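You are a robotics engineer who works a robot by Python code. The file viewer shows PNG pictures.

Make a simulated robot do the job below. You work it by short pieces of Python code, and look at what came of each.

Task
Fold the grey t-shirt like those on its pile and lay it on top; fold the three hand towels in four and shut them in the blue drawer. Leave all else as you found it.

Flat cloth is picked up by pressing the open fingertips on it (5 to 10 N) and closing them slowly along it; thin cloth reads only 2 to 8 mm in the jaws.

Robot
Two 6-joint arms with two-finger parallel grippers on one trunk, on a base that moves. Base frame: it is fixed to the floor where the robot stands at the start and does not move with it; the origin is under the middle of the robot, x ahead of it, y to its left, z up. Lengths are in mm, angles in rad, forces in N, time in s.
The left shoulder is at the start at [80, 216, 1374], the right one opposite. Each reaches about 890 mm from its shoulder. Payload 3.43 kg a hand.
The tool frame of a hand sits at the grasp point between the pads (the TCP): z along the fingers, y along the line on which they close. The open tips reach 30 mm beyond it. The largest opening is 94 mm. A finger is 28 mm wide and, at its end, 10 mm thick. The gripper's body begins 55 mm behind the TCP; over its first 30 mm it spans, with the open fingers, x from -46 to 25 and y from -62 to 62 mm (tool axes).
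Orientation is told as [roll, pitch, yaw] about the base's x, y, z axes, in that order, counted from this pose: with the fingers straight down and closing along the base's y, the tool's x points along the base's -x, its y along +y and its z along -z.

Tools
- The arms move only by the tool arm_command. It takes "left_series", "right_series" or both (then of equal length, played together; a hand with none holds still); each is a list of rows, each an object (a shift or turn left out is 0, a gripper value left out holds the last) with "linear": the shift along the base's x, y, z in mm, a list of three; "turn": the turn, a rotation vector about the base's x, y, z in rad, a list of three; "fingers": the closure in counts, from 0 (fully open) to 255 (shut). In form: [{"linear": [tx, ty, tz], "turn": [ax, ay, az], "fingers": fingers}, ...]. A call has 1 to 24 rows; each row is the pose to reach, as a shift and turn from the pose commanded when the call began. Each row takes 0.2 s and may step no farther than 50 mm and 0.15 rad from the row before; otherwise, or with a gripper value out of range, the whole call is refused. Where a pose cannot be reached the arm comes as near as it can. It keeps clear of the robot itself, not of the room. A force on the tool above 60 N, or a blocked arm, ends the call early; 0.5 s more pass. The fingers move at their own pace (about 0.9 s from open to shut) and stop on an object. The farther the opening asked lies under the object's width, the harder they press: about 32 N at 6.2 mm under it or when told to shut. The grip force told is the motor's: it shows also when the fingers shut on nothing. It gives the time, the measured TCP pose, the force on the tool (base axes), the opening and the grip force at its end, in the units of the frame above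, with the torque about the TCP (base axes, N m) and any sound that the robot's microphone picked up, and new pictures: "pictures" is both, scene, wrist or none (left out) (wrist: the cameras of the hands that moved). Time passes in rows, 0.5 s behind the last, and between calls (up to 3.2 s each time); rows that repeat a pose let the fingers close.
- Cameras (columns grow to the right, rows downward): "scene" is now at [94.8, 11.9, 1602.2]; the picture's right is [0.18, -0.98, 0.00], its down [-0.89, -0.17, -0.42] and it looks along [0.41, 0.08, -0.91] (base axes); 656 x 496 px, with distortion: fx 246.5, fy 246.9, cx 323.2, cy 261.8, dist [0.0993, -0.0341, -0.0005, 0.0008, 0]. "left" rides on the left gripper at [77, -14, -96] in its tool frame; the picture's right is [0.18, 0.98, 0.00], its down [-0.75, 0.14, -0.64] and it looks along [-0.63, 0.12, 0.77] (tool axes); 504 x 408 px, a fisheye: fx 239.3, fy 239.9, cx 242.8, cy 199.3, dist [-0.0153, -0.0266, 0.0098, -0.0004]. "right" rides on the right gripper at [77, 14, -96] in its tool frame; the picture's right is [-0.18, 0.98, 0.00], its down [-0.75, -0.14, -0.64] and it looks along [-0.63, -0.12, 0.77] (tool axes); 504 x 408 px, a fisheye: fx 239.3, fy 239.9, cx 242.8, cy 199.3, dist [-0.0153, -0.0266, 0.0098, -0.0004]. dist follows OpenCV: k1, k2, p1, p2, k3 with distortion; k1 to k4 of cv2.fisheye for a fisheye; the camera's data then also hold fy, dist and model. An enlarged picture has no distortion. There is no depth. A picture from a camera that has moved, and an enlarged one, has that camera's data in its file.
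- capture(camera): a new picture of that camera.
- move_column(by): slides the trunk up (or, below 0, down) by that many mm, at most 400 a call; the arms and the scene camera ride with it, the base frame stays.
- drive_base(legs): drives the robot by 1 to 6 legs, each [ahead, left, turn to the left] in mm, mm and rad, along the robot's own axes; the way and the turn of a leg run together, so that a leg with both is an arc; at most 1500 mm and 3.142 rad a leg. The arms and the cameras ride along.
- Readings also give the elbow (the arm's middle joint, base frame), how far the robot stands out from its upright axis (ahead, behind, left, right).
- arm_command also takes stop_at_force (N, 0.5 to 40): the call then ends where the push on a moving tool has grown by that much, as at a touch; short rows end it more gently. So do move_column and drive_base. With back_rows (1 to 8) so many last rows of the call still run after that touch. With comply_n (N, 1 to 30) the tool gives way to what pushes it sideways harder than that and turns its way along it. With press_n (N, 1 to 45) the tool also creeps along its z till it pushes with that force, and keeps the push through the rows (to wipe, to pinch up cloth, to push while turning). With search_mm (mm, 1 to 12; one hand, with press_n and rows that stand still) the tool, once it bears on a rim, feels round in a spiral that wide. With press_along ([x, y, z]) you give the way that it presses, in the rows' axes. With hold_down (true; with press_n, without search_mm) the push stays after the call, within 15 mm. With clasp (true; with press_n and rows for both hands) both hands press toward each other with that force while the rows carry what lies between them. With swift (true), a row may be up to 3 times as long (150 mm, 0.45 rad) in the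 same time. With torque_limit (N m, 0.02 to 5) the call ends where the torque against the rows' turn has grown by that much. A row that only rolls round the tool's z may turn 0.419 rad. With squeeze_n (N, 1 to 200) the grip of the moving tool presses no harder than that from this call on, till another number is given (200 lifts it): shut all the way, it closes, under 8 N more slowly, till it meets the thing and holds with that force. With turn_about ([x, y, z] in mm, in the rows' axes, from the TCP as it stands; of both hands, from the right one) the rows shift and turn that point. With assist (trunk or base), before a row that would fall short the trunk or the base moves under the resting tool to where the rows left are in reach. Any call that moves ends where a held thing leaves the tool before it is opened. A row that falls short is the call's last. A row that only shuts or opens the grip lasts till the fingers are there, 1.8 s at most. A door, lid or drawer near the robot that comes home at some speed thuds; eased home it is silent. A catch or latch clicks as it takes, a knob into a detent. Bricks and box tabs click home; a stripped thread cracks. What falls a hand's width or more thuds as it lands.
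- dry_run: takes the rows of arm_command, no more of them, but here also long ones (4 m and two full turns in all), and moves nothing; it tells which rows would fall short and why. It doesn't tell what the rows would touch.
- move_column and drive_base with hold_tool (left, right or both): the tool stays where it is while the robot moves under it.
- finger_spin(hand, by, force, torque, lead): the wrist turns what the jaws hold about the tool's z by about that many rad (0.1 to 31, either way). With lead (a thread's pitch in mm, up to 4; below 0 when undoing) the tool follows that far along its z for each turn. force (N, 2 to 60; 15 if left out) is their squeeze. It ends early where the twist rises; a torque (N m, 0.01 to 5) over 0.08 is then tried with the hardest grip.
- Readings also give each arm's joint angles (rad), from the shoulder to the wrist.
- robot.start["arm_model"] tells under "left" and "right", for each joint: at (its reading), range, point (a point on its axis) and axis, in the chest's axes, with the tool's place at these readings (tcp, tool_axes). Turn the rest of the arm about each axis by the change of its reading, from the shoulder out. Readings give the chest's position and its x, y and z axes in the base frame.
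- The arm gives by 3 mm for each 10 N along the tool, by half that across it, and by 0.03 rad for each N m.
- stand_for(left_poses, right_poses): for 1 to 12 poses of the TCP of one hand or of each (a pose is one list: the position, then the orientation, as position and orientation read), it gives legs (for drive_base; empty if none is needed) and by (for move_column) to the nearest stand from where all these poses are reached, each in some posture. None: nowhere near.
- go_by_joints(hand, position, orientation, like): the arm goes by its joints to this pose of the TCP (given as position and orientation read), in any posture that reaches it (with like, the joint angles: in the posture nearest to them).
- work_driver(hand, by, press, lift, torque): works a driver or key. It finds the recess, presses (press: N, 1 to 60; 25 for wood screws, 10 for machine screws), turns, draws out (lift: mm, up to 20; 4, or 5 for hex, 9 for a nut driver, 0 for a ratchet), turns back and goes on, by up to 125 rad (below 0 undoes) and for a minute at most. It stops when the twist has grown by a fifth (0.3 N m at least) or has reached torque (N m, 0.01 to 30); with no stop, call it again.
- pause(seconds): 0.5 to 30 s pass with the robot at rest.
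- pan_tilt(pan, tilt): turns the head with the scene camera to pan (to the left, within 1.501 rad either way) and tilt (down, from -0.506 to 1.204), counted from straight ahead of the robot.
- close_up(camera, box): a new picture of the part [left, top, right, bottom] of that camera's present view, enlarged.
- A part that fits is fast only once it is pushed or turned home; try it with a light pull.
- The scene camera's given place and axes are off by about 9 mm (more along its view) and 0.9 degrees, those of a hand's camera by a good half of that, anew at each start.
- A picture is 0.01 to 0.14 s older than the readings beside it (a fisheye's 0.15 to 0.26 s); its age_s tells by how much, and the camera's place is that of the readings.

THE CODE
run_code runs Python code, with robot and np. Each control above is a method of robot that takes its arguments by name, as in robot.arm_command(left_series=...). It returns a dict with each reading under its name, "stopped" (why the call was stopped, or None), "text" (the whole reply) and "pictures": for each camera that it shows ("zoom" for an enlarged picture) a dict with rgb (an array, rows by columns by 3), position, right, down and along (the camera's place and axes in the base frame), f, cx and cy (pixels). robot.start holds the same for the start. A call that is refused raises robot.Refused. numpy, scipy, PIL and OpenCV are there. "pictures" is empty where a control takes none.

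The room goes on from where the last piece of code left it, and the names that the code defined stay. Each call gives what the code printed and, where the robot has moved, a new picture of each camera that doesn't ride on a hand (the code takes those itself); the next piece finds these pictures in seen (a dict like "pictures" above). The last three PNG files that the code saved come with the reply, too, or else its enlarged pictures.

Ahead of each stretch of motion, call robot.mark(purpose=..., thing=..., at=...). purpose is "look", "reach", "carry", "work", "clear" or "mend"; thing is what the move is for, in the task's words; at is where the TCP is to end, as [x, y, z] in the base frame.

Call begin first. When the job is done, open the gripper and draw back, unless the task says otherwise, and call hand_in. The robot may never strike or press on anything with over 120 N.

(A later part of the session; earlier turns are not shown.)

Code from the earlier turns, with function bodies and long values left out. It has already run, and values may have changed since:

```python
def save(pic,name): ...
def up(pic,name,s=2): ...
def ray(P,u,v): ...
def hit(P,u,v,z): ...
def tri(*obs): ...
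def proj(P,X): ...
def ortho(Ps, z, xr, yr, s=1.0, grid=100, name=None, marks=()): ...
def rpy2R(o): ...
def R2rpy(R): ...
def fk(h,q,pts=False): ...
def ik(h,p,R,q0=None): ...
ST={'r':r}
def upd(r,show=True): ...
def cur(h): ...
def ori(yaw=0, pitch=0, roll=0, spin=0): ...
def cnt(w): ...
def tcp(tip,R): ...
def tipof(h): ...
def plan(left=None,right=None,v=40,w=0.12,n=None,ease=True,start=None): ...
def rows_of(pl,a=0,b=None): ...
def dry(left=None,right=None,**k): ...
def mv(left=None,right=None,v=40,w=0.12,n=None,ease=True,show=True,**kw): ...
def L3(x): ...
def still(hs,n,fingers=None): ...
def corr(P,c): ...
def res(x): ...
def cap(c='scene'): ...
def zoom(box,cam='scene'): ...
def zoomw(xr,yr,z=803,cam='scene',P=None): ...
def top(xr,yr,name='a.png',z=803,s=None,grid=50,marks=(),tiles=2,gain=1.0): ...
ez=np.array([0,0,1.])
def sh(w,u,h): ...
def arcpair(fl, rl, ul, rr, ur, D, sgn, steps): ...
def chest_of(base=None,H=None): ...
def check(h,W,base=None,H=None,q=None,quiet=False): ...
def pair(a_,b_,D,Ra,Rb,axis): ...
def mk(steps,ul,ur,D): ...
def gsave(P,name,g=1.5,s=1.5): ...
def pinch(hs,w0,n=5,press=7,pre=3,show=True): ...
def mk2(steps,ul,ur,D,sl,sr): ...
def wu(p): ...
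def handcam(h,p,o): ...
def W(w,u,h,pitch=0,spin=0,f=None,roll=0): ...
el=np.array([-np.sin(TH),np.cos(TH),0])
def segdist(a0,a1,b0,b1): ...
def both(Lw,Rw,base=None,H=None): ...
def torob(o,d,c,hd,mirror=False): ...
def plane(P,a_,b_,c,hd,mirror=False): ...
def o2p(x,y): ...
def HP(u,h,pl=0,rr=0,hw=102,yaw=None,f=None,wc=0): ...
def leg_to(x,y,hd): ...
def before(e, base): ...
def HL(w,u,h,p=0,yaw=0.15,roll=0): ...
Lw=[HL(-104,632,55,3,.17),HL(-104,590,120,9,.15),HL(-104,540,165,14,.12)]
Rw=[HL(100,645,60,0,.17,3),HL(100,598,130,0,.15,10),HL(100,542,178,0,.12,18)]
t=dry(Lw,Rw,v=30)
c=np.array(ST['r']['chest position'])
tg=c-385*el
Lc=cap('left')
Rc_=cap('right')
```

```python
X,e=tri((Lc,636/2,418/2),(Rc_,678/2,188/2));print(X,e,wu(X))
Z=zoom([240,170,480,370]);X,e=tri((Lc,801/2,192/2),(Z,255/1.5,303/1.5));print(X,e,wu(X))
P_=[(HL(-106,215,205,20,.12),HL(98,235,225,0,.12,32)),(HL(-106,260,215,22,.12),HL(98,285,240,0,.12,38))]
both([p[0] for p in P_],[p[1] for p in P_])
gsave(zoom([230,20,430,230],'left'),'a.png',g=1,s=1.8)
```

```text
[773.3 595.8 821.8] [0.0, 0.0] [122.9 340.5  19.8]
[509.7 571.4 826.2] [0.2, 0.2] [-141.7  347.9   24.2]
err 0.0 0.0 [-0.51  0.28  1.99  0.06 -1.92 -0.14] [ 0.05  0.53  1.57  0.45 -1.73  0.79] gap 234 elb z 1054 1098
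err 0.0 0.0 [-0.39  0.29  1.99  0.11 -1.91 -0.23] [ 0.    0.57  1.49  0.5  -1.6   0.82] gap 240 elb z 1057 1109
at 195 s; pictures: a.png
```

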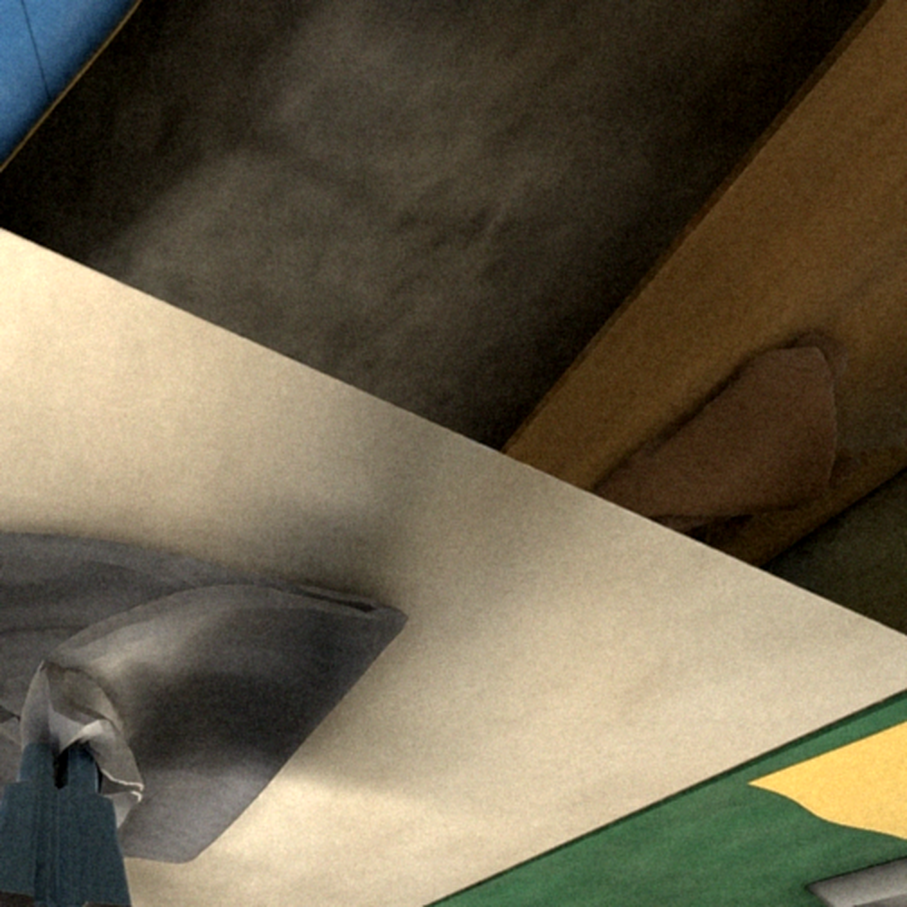

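```python
Lw=[HL(-105,260,215,22,.12),HL(-104,378,245,28,.12),HL(-104,280,222,23,.12),HL(-104,200,160,14,.12),HL(-104,146,100,6,.12),HL(-104,114,52,0,.12)]
Rw=[HL(98,262,228,0,.12,36),HL(100,380,260,0,.12,46),HL(100,278,230,0,.12,38),HL(100,196,164,0,.12,28),HL(100,140,102,0,.12,20),HL(100,108,52,0,.12,14)]
both(Lw,Rw)
t=dry(Lw,Rw,v=32)
if 'every row' in t:
    robot.mark(purpose='work',thing='grey t-shirt, lay the hem on the shoulders',at=L3(Lw[-1][0]))
    mv(Lw,Rw,v=32)
    Lc=cap('left');Rc_=cap('right');Z=zoom([260,190,440,330])
    gsave(Lc,'b.png',g=1,s=2);gsave(Rc_,'c.png',g=1,s=2)
    Ps=top((440,900),(180,720),'a.png',z=812,gain=1.3,marks=[sh(w_,u,0) for u in (7,34,360) for w_ in (-133,-70,0,70,133)])
```

```text
err 0.0 0.0 [-0.4   0.3   1.98  0.11 -1.91 -0.23] [ 0.03  0.54  1.53  0.49 -1.64  0.8 ] gap 242 elb z 1057 1101
err 0.0 0.0 [-0.12  0.39  1.9   0.27 -1.86 -0.43] [-0.09  0.71  1.24  0.55 -1.36  0.82] gap 254 elb z 1072 1142
err 0.0 0.0 [-0.35  0.31  1.98  0.14 -1.9  -0.27] [ 0.02  0.56  1.49  0.5  -1.59  0.8 ] gap 246 elb z 1059 1105
err 0.0 0.0 [-0.55  0.28  1.84  0.03 -1.88 -0.12] [ 0.09  0.44  1.54  0.4  -1.68  0.7 ] gap 230 elb z 1055 1081
err 0.0 0.0 [-0.68  0.3   1.63  0.   -1.83 -0.  ] [ 0.14  0.37  1.5   0.3  -1.67  0.61] gap 191 elb z 1058 1068
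err 0.0 0.0 [-0.75  0.36  1.4   0.   -1.76  0.06] [ 0.15  0.34  1.4   0.21 -1.62  0.55] gap 158 elb z 1066 1064
20 rows: every row is in reach
t=200.1 stop=None base=[193.8, 104.6, 0.804] chest=[196.9, 107.8, 1392.6]
 left: p=[576.1, 343.4, 884.7] o=[-0.003, -0.002, 0.121] F=[0.4, 1.6, 0.4] w=3.3 g=32.5 q=[-0.744, 0.356, 0.0, 1.407, 0.003, -1.761, 0.061]
 right: p=[779.7, 353.4, 883.0] o=[0.248, -0.002, 0.12] F=[0.4, 0.1, -0.5] w=6.6 g=17.8 q=[0.154, 0.339, 0.0, 1.407, 0.213, -1.614, 0.552]
 left joints allow a turn about the tool's z of: [2.967, -2.793]
 right joints allow a turn about the tool's z of: [2.443, -3.491]
at 200 s; pictures: scene, b.png, c.png, a.png
```

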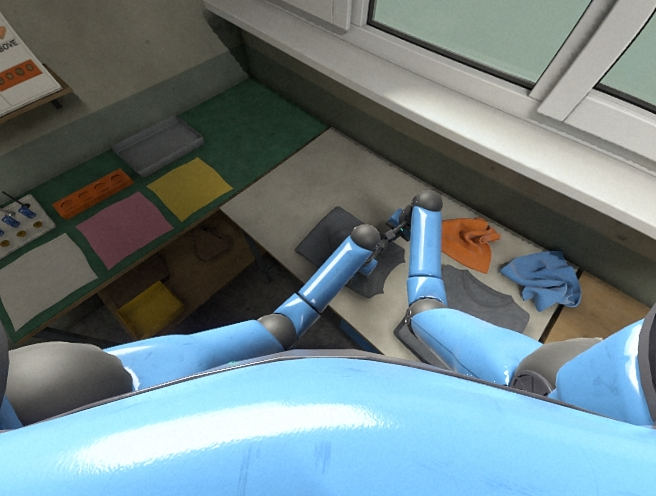

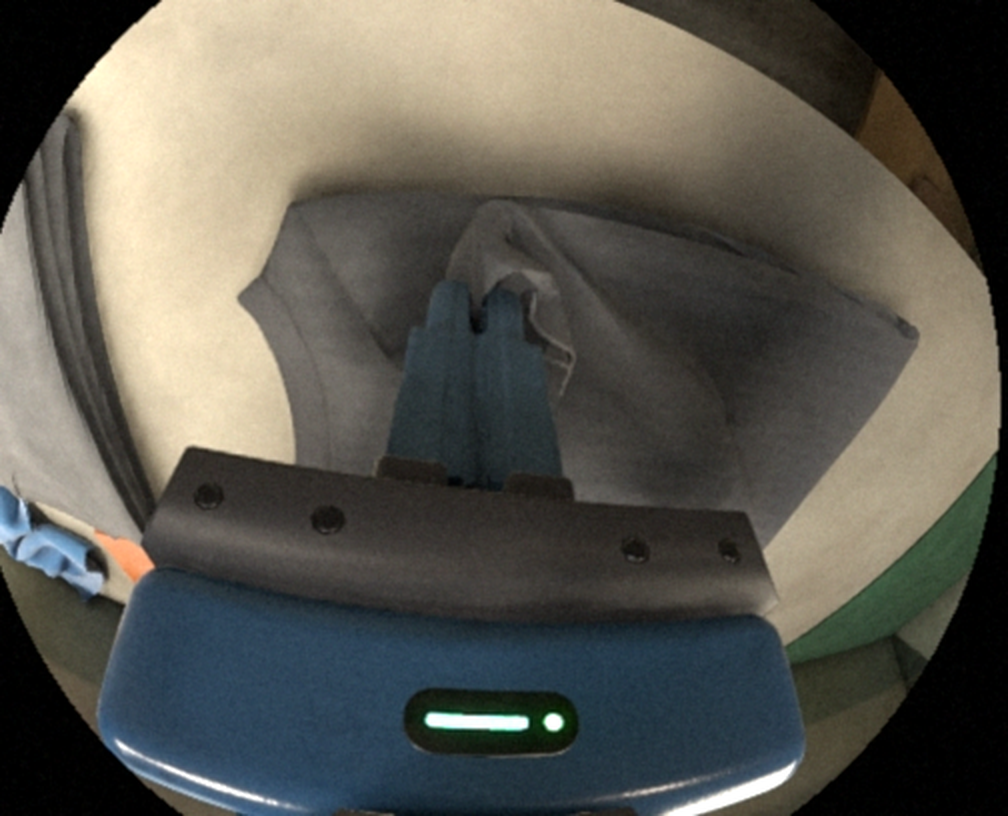

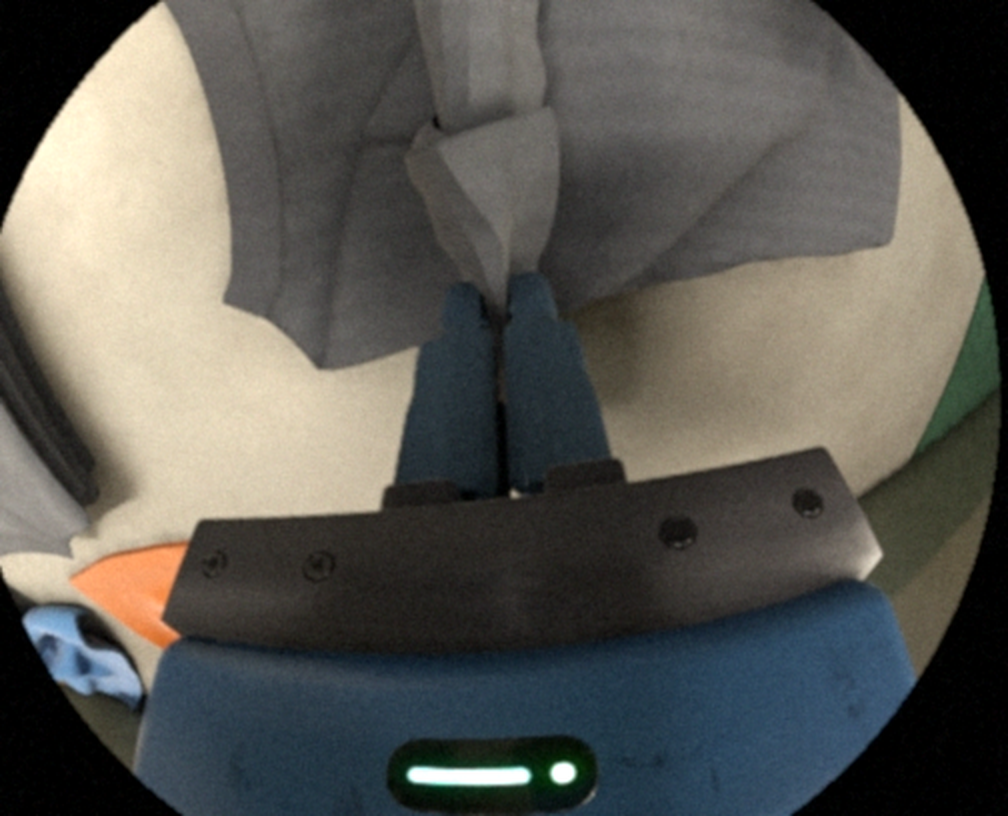

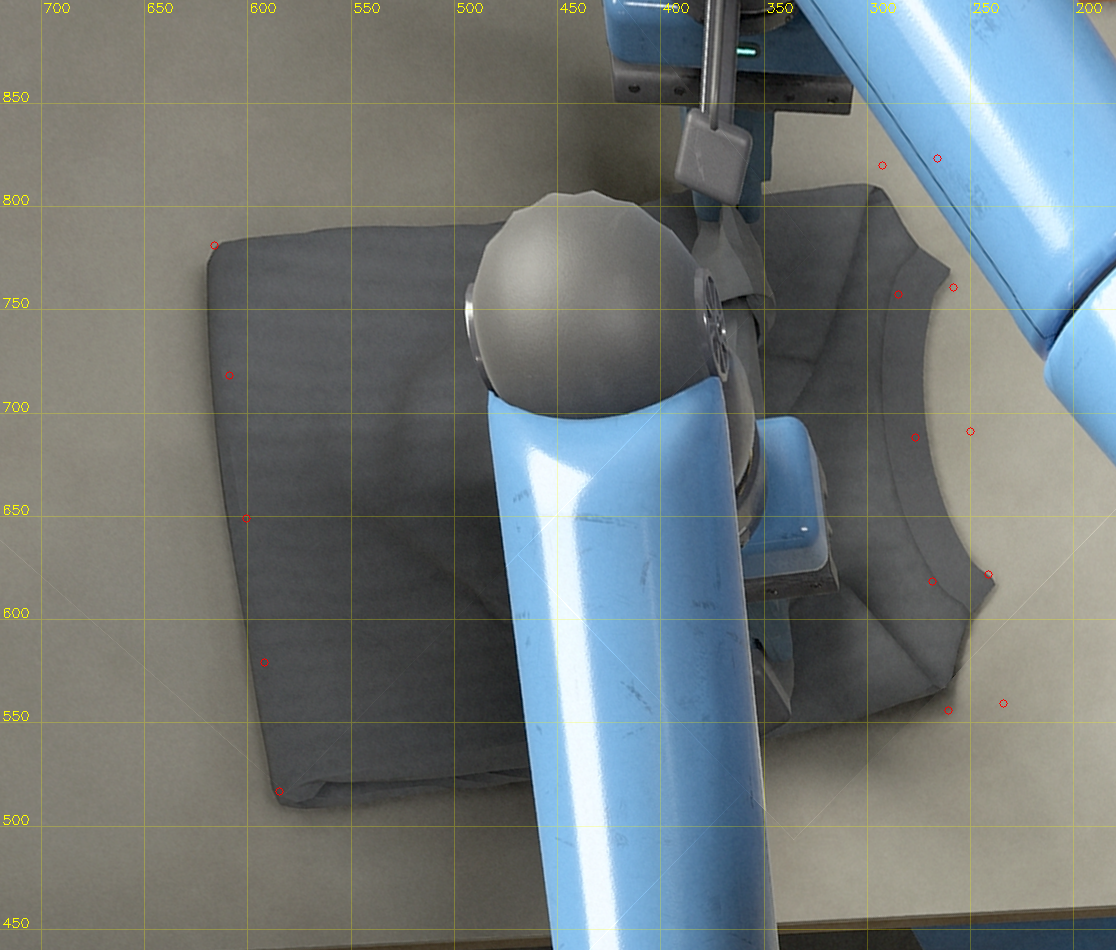

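```python
Lw=[HL(-101,97,20,0,.12,8)];Rw=[HL(98,95,20,0,.12,16)]
Lw2=[HL(-101,82,23,0,.12,6)+(cnt(46),),HL(-101,42,23,0,.12,0),HL(-101,30,45,0,.12),HL(-101,45,90,6,.12)]
Rw2=[HL(98,80,24,0,.12,10)+(cnt(46),),HL(98,40,24,0,.12,6),HL(98,28,46,0,.12,6),HL(98,45,92,0,.12,10)]
both(Lw+Lw2,Rw+Rw2)
t=dry(Lw+Lw2,Rw+Rw2,v=22)
if 'every row' in t:
    mv(Lw,Rw,v=18,show=False)
    robot.mark(purpose='clear',thing='grey t-shirt, let go of the hem',at=L3(Lw2[-1][0]))
    upd(robot.arm_command(left_series=[{'linear':[0,0,0],'fingers':cnt(16)}],right_series=[{'linear':[0,0,0],'fingers':cnt(20)}]),False)
    mv(Lw2,Rw2,v=22)
    Lc=cap('left');Rc_=cap('right')
    gsave(Lc,'b.png',g=1,s=2);gsave(Rc_,'c.png',g=1,s=2)
    Ps=top((440,900),(180,720),'a.png',z=815,gain=1.3,marks=[sh(w_,u,0) for u in (7,34,360) for w_ in (-133,-70,0,70,133)])
```

```text
err 0.0 0.0 [-0.85  0.38  1.26 -0.14 -1.66  0.15] [ 0.19  0.31  1.35  0.24 -1.52  0.5 ] gap 125 elb z 1070 1058
err 0.0 0.0 [-0.86  0.38  1.27 -0.1  -1.67  0.17] [ 0.17  0.32  1.36  0.15 -1.59  0.53] gap 114 elb z 1070 1060
err 0.0 0.0 [-0.89  0.39  1.26  0.   -1.65  0.21] [ 0.21  0.29  1.41  0.09 -1.65  0.48] gap 114 elb z 1072 1055
err 0.0 0.0 [-0.91  0.4   1.32  0.   -1.71  0.23] [ 0.24  0.27  1.5   0.1  -1.73  0.46] gap 110 elb z 1073 1054
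err 0.0 0.0 [-0.89  0.33  1.55 -0.02 -1.78  0.2 ] [ 0.24  0.29  1.61  0.16 -1.82  0.5 ] gap 132 elb z 1063 1056
10 rows: every row is in reach
t=208.6 stop=None base=[193.8, 104.7, 0.804] chest=[196.7, 107.7, 1392.6]
 left: p=[582.7, 275.2, 920.7] o=[0.007, -0.1, 0.117] F=[-1.0, 0.7, 1.0] w=46.2 g=0.1 q=[-0.897, 0.335, 0.0, 1.546, -0.028, -1.787, 0.204]
 right: p=[784.3, 294.6, 922.9] o=[0.173, 0.005, 0.122] F=[1.6, 0.1, -0.6] w=45.6 g=0.1 q=[0.237, 0.295, 0.0, 1.606, 0.164, -1.827, 0.494]
 left joints allow a turn about the tool's z of: [3.142, -1.047]
 right joints allow a turn about the tool's z of: [2.443, -3.491]
at 209 s; pictures: scene, b.png, c.png, a.png
```

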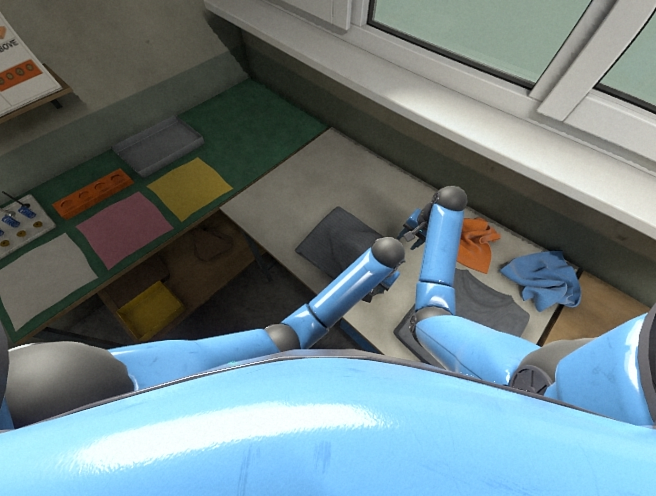

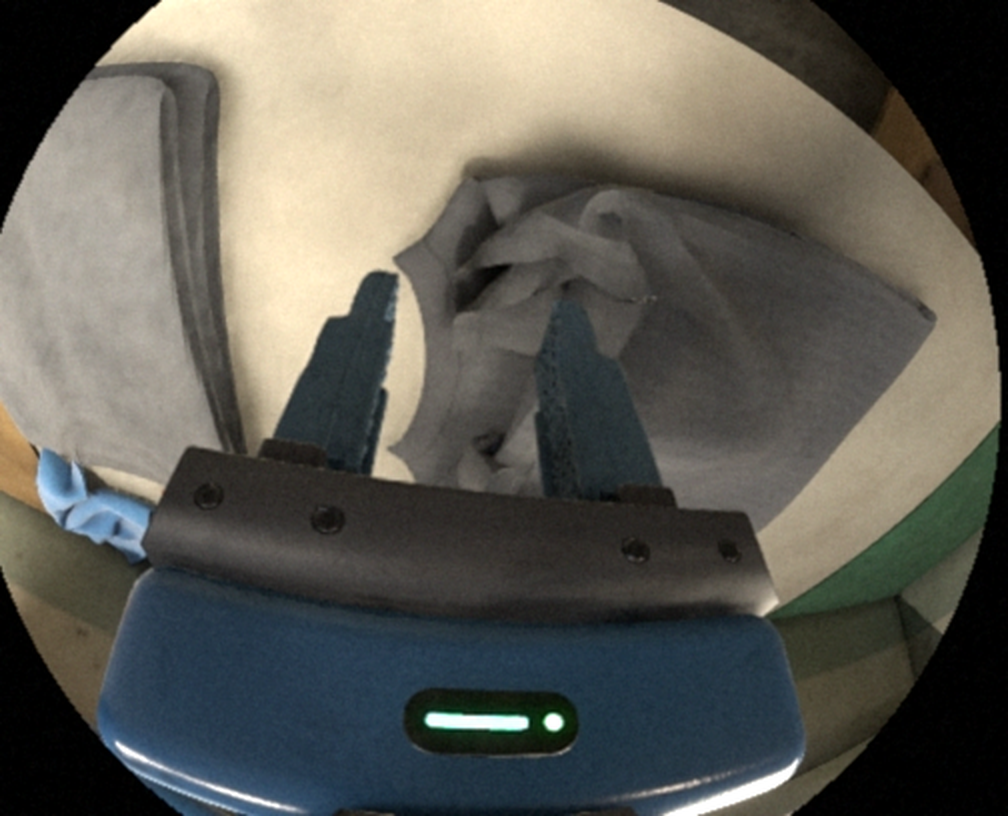

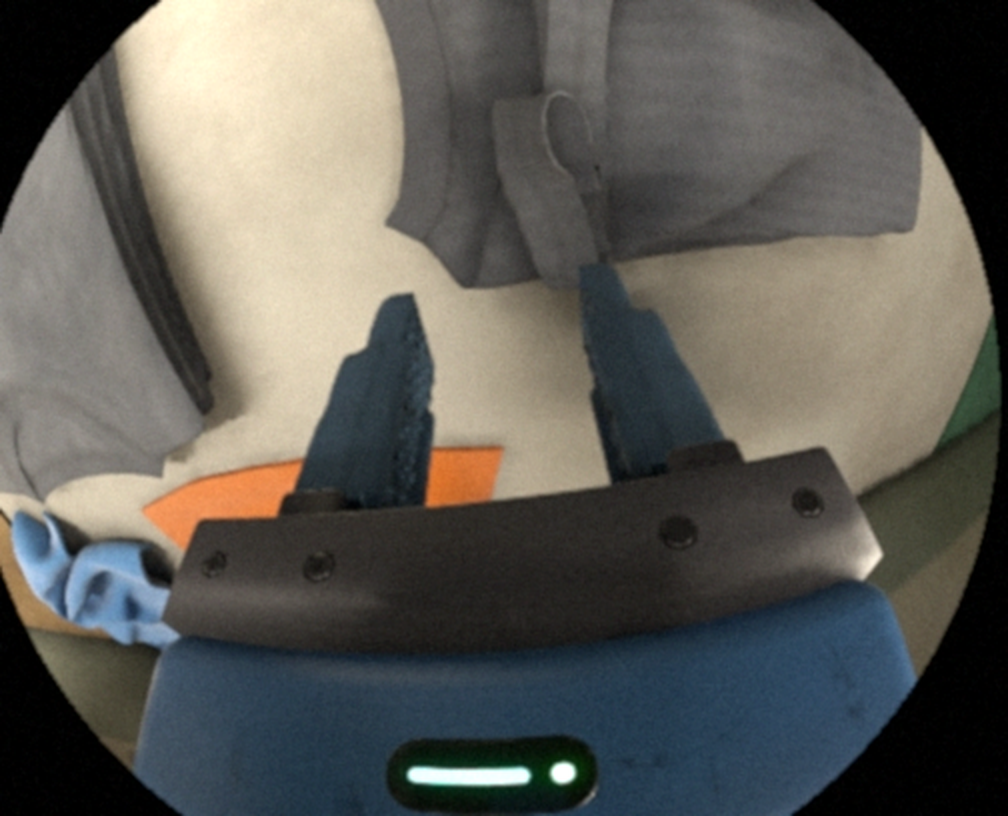

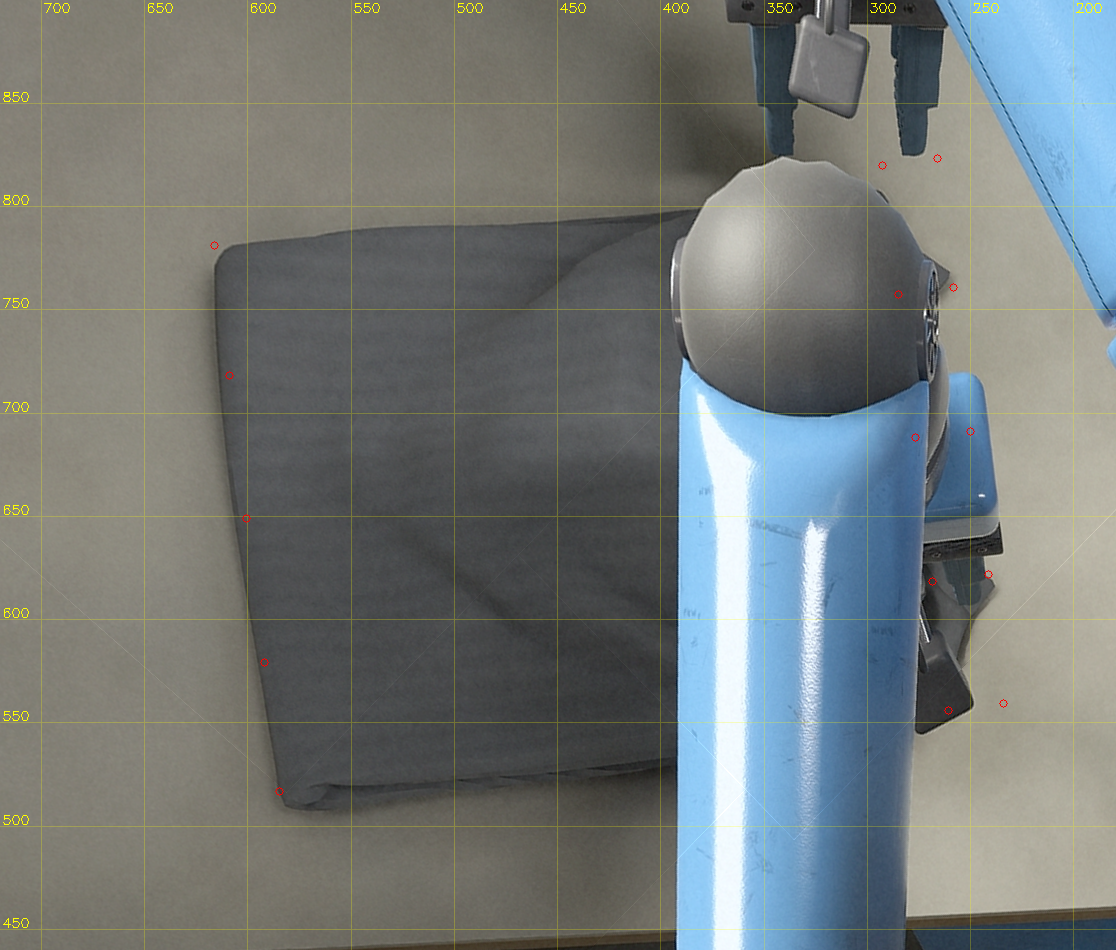

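```python
P3=(200,235,0.804)
Lw=[before(HL(-104,327,75,0,.13)+(cnt(56),),P3)];Rw=[before(HL(100,327,75,0,.12)+(cnt(56),),P3)]
t=dry(Lw,Rw,v=35)
if 'every row' in t:
    robot.mark(purpose='reach',thing='grey t-shirt, corners of the fold',at=L3(sh(-104,327,40)))
    mv(Lw,Rw,v=35,show=False)
    r=upd(robot.drive_base(legs=[leg_to(*P3)]))
    Lc=cap('left');Rc_=cap('right')
    gsave(Lc,'b.png',g=1,s=2);gsave(Rc_,'c.png',g=1,s=2)
    Z=zoomw((520,830),(220,450),820);gsave(Z,'a.png',g=1.3)
```

```text
7 rows: every row is in reach
t=212.1 stop=None base=[200.3, 237.3, 0.809] chest=[200.8, 233.1, 1392.7]
 left: p=[550.7, 554.1, 908.2] o=[-0.005, -0.003, 0.131] F=[0.2, 1.8, 0.5] w=56.4 g=0.1 q=[-0.555, 0.316, 0.0, 1.536, 0.007, -1.85, -0.117]
 right: p=[753.1, 578.2, 908.0] o=[0.005, -0.005, 0.119] F=[0.2, 0.3, -0.9] w=55.5 g=0.0 q=[-0.103, 0.592, 0.0, 1.093, -0.002, -1.681, 0.787]
at 212 s; pictures: scene, b.png, c.png, a.png
```

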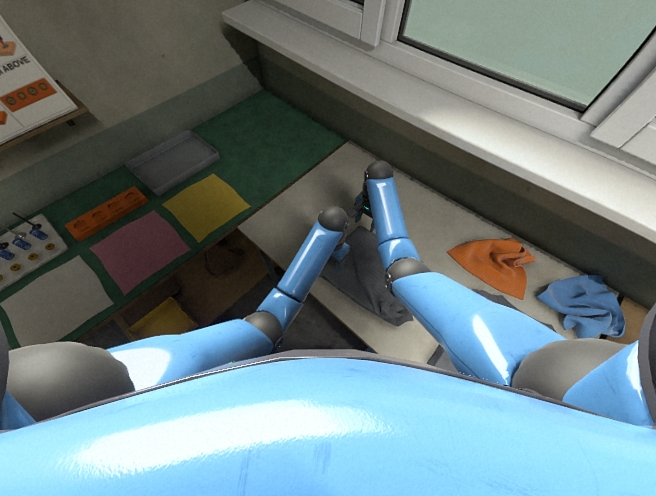

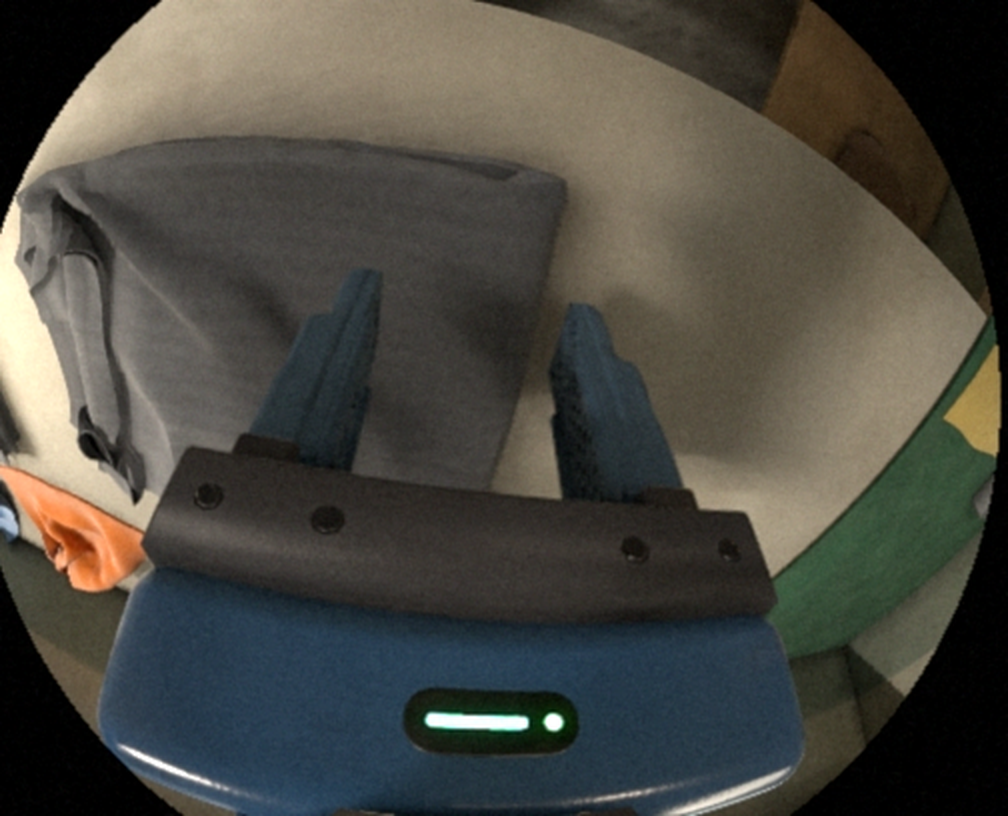

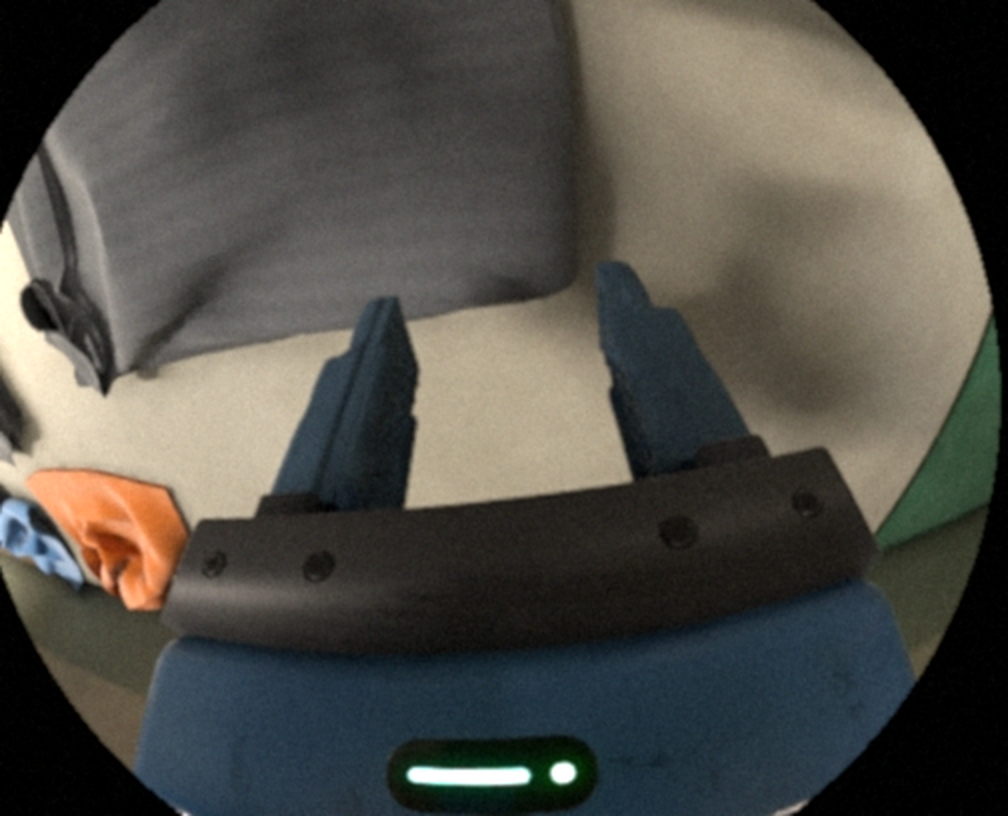

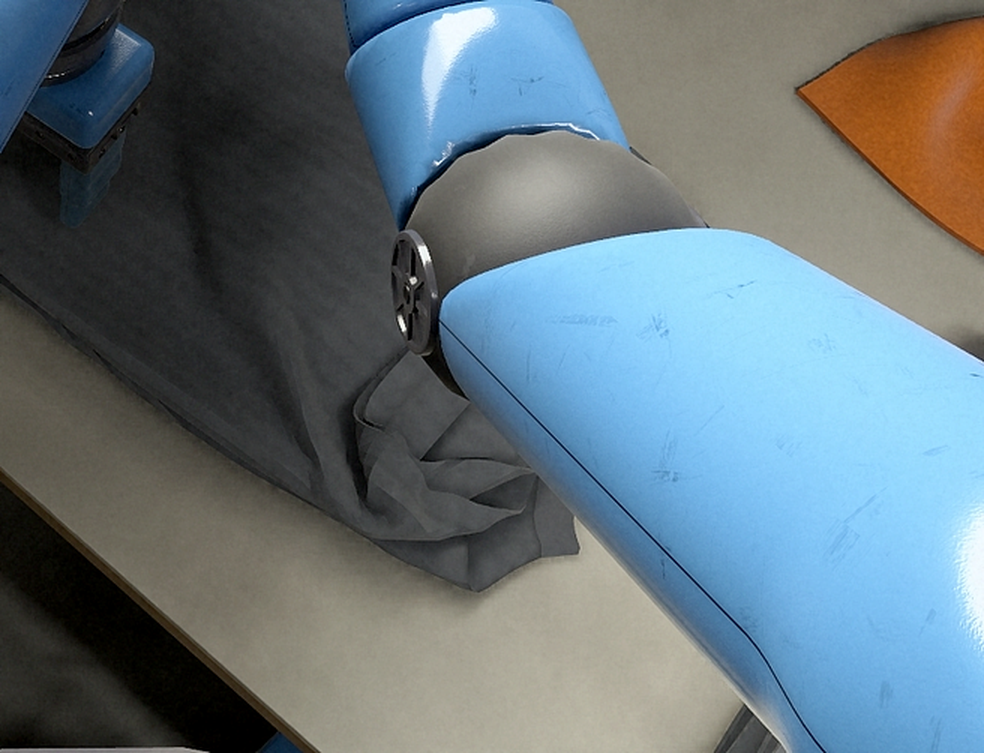

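```python
for P,u,v in [(Lc,567,182),(Lc,545,290),(Lc,480,157),(Rc_,578,275),(Rc_,577,180),(Rc_,500,303)]: print(wu(hit(P,u/2,v/2,814)))
def sweep(hs,dirs,w0,wend=8,n=7,press=8,pre=4,show=True):
    if pre: upd(robot.arm_command(**still(hs,pre),press_n=press),show)
    ws=list(np.linspace(w0,0,n+1)[1:])+[0,0,0]
    kw={h+'_series':[{'linear':L3(np.array(d)*(w0-max(x,wend))/2),'fingers':cnt(x)} for x in ws] for h,d in zip(hs,dirs)}
    return upd(robot.arm_command(**kw,press_n=press),show)
```

```text
[-141.6  356.8   12. ]
[-89.4 360.8  12. ]
[-144.3  319.6   12. ]
[121.  358.6  12. ]
[ 78.2 362.2  12. ]
[129.5 322.8  12. ]
at 212 s; pictures: none, as the robot has not moved
```

```python
mv([HL(-108,326,14,0,.13)],[HL(101,326,14,0,.12)],v=25,show=False)
robot.mark(purpose='work',thing='grey t-shirt, pinch the fold',at=L3(sh(-108,305,38)))
sweep(['left','right'],[-el,-el],56,wend=14)
gsave(cap('left'),'b.png',g=1,s=2);gsave(cap('right'),'c.png',g=1,s=2)
print(wu(tipof('left')),wu(tipof('right')))
```

```text
t=214.8 stop=None base=[200.3, 237.7, 0.809] chest=[200.1, 235.7, 1392.7]
 left: p=[545.5, 555.9, 841.3] o=[0.0, 0.002, 0.131] F=[0.9, 0.6, 4.3] w=56.4 g=0.4 q=[-0.557, 0.293, 0.0, 1.361, 0.0, -1.656, -0.117]
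 right: p=[753.1, 581.1, 841.2] o=[-0.005, 0.003, 0.12] F=[-0.8, -1.0, 5.8] w=55.5 g=0.1 q=[-0.103, 0.641, 0.0, 0.799, -0.002, -1.445, 0.787]
 left_mean force: [0.68, 0.93, 3.1]
 right_mean force: [-0.43, -0.8, 3.24]
 left joints allow a turn about the tool's z of: [2.793, -2.967]
 right joints allow a turn about the tool's z of: [2.094, -3.665]
t=217.5 stop=None base=[200.3, 237.7, 0.809] chest=[199.3, 236.0, 1392.7]
 left: p=[548.8, 536.3, 841.1] o=[-0.003, -0.005, 0.131] F=[0.0, 3.9, 7.6] w=12.3 g=20.5 q=[-0.599, 0.286, 0.0, 1.37, 0.003, -1.653, -0.075]
 right: p=[755.1, 561.9, 841.3] o=[0.005, 0.002, 0.122] F=[-1.2, 2.1, 9.5] w=9.3 g=32.2 q=[-0.075, 0.572, 0.0, 0.918, 0.005, -1.489, 0.757]
 left_mean force: [0.14, 3.9, 7.84]
 right_mean force: [-1.94, 2.08, 8.37]
 left joints allow a turn about the tool's z of: [2.793, -2.967]
 right joints allow a turn about the tool's z of: [2.094, -3.665]
[-106.9  308.2    9.1] [100.8 309.2   9.3]
at 219 s; pictures: scene, b.png, c.png
```

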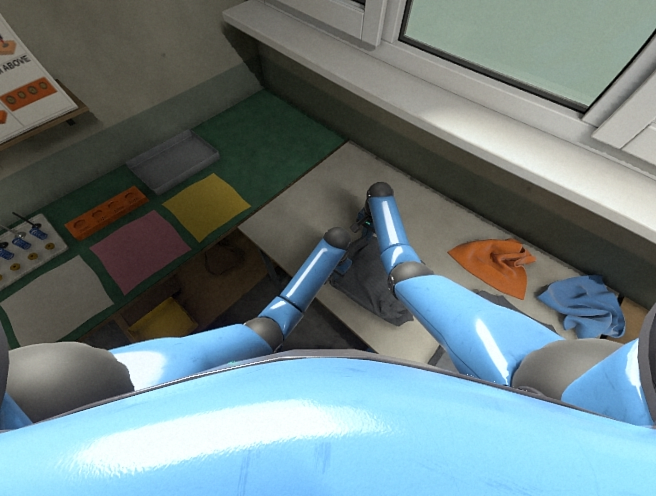

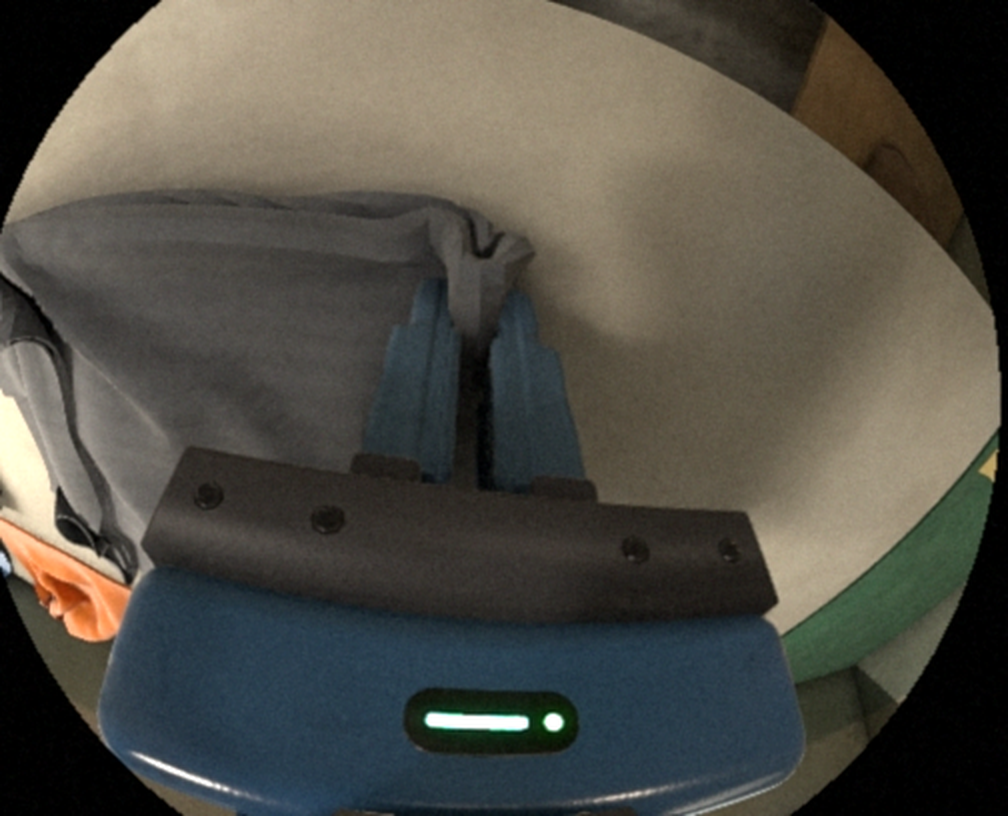

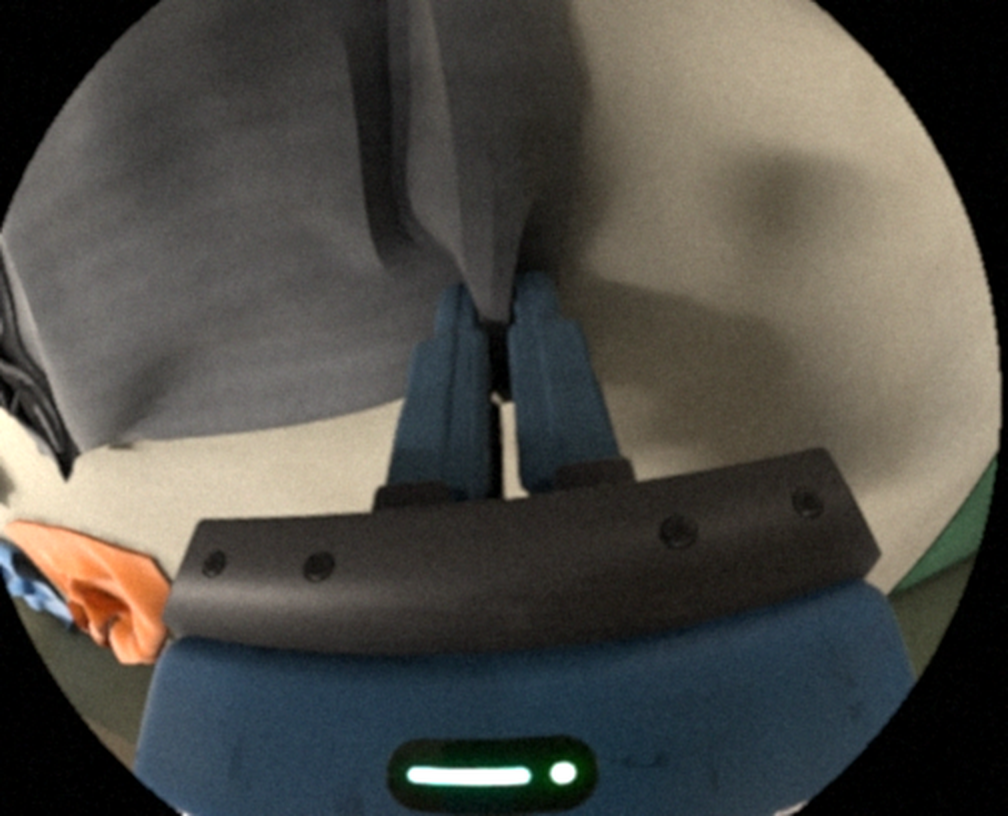

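```python
def G2(mid,psi,rl,rr,pl=0,pr=0,hw=104,dz=0):
    # psi: direction from the left hand to the right hand; roll about that line
    e=np.array([np.cos(psi),np.sin(psi),0]);Rl=ori(psi,pl,rl);Rr=ori(psi,pr,rr);mid=np.array(mid,float)
    return (tcp(mid-hw*e+dz*ez,Rl),Rl),(tcp(mid+hw*e-dz*ez,Rr),Rr)
P_=[G2(sh(-3,290,80),.12,5,12,5),G2(sh(-3,262,170),.12,15,30,15),G2(sh(-3,240,250),.12,25,48,28)]
both([p[0] for p in P_],[p[1] for p in P_])
print('final stand')
Bp=(140,-30,0.09);ps=0.09-np.pi/2
def pile(d,h,l=0): return np.array([545,-9,835.])+d*np.array([np.cos(.09),np.sin(.09),0])+l*np.array([-np.sin(.09),np.cos(.09),0])+h*ez
P_=[G2(pile(150,335),ps,50,50),G2(pile(350,320),ps,50,50),G2(pile(300,250),ps,48,48),G2(pile(150,130),ps,45,45),G2(pile(60,30),ps,40,40)]
for H_ in (1508,1393): both([p[0] for p in P_],[p[1] for p in P_],Bp,H_)
```

```text
err 0.0 0.0 [-0.69  0.25  1.64 -0.09 -1.8  -0.02] [ 0.03  0.41  1.39  0.17 -1.67  0.69] gap 163 elb z 1051 1076
err 0.0 0.0 [-0.86  0.23  1.92 -0.32 -1.92  0.06] [ 0.2   0.31  1.75  0.47 -1.77  0.65] gap 184 elb z 1049 1059
err 0.0 0.0 [-1.03  0.24  2.08 -0.62 -1.94  0.11] [ 0.37  0.27  1.92  0.8  -1.77  0.66] gap 186 elb z 1050 1054
final stand
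err 0.0 0.0 [-0.41  0.04  2.22 -0.31 -1.44 -1.26] [-0.31  0.02  2.25 -0.24 -1.42  1.81] gap 208 elb z 1148 1146
err 0.0 0.0 [-0.25  0.5   1.49 -0.21 -1.15 -1.32] [-0.19  0.48  1.52 -0.16 -1.15  1.76] gap 208 elb z 1209 1205
err 0.0 0.0 [-0.27  0.34  1.55 -0.23 -1.08 -1.27] [-0.21  0.32  1.58 -0.18 -1.08  1.8 ] gap 208 elb z 1179 1175
err 0.0 0.0 [-0.39 -0.06  1.71 -0.34 -0.93 -1.08] [-0.3  -0.09  1.74 -0.27 -0.9   1.96] gap 208 elb z 1144 1144
err 0.0 0.0 [-0.5  -0.2   1.57 -0.45 -0.78 -0.85] [-0.39 -0.24  1.6  -0.37 -0.74  2.16] gap 208 elb z 1146 1147
err 0.0 0.0 [-0.41  0.3   2.36 -0.32 -1.81 -1.38] [-0.31  0.28  2.4  -0.25 -1.82  1.72] gap 208 elb z 1057 1054
err 0.0 0.0 [-0.25  0.64  1.64 -0.19 -1.43 -1.38] [-0.19  0.63  1.67 -0.15 -1.44  1.71] gap 208 elb z 1126 1122
err 0.0 0.0 [-0.27  0.45  1.76 -0.21 -1.39 -1.35] [-0.21  0.43  1.79 -0.16 -1.4   1.74] gap 208 elb z 1083 1080
err 0.0 0.0 [-0.39 -0.02  2.02 -0.28 -1.27 -1.2 ] [-0.3  -0.04  2.05 -0.22 -1.26  1.86] gap 208 elb z 1030 1029
err 0.0 0.0 [-0.5  -0.25  1.97 -0.35 -1.11 -1.02] [-0.39 -0.28  2.   -0.28 -1.08  2.01] gap 208 elb z 1033 1035
at 219 s; pictures: none, as the robot has not moved
```

```python
P_=[G2(sh(-3,290,80),.12,5,12,5),G2(sh(-3,262,170),.12,15,30,15),G2(sh(-3,240,250),.12,25,48,28)]
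Lw=[p[0] for p in P_];Rw=[p[1] for p in P_]
t=dry(Lw,Rw,v=30)
if 'every row' in t:
    robot.mark(purpose='carry',thing='grey t-shirt, to the top of its pile',at=L3(pile(50,40,104)))
    r=mv(Lw,Rw,v=30)
    if not r['stopped']: upd(robot.move_column(by=112))
    gsave(cap('left'),'b.png',g=1,s=2);gsave(cap('right'),'c.png',g=1,s=2);gsave(zoom([260,140,480,360]),'a.png',g=1.2)
```

```text
10 rows: left hand would fall short: row 9, 10 (row 9: the arm would meet the robot's body; short by 7.0 mm and 0.017 rad; no clear posture reaches the last pose from here; it does with the base -100.0 mm ahead and 0.0 to the left; it does with the tool turned by [-0.227, -0.035, -0.122] rad about the base axes; with assist the robot looks for a place from which the rows are in reach)
at 223 s; pictures: scene
```

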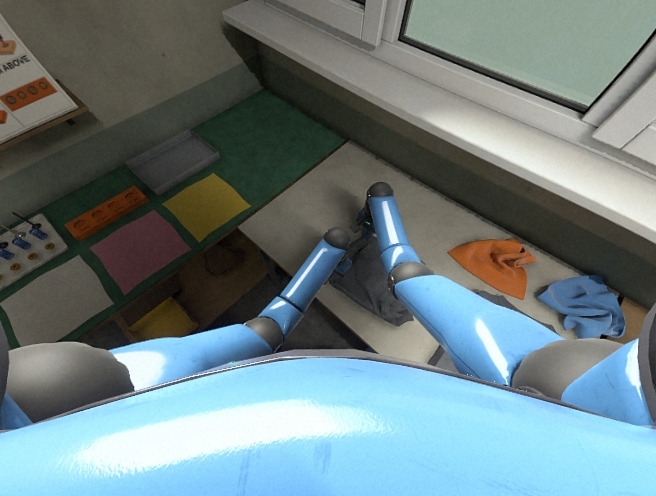

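```python
P_=[G2(sh(-3,302,80),.12,5,12,5),G2(sh(-3,298,170),.12,15,30,14),G2(sh(0,298,250),.12,25,46,26)]
Lw=[p[0] for p in P_];Rw=[p[1] for p in P_]
t=dry(Lw,Rw,v=30)
if 'every row' in t:
    robot.mark(purpose='carry',thing='grey t-shirt, to the top of its pile',at=L3(pile(50,40,104)))
    r=mv(Lw,Rw,v=30)
    if not r['stopped']: upd(robot.move_column(by=112))
    gsave(cap('left'),'b.png',g=1,s=2);gsave(cap('right'),'c.png',g=1,s=2);gsave(zoom([260,140,480,360]),'a.png',g=1.2)
```

```text
10 rows: every row is in reach
t=226.6 stop=None base=[200.3, 237.7, 0.809] chest=[201.3, 236.3, 1392.6]
 left: p=[542.4, 510.9, 1072.4] o=[0.433, -0.445, 0.122] F=[-0.6, 1.9, -0.3] w=10.8 g=32.2 q=[-0.88, 0.227, 0.0, 2.105, -0.548, -1.925, -0.005]
 right: p=[762.6, 528.1, 1068.2] o=[0.794, 0.0, 0.12] F=[-0.9, -1.0, -1.9] w=8.1 g=29.0 q=[0.23, 0.34, 0.0, 1.831, 0.705, -1.709, 0.724]
 left joints allow a turn about the tool's z of: [2.967, -2.967]
 right joints allow a turn about the tool's z of: [2.269, -3.665]
t=228.8 stop=None base=[200.3, 237.7, 0.809] chest=[201.3, 236.4, 1504.6]
 left: p=[542.8, 511.5, 1183.7] o=[0.433, -0.445, 0.122] F=[0.2, 1.5, 0.8] w=10.8 g=31.6 q=[-0.878, 0.227, 0.0, 2.103, -0.546, -1.923, -0.005]
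 right: p=[762.3, 528.1, 1178.9] o=[0.792, 0.002, 0.12] F=[-0.3, 0.0, -1.0] w=8.1 g=28.7 q=[0.229, 0.339, 0.0, 1.829, 0.703, -1.707, 0.723]
at 230 s; pictures: scene, b.png, c.png, a.png
```

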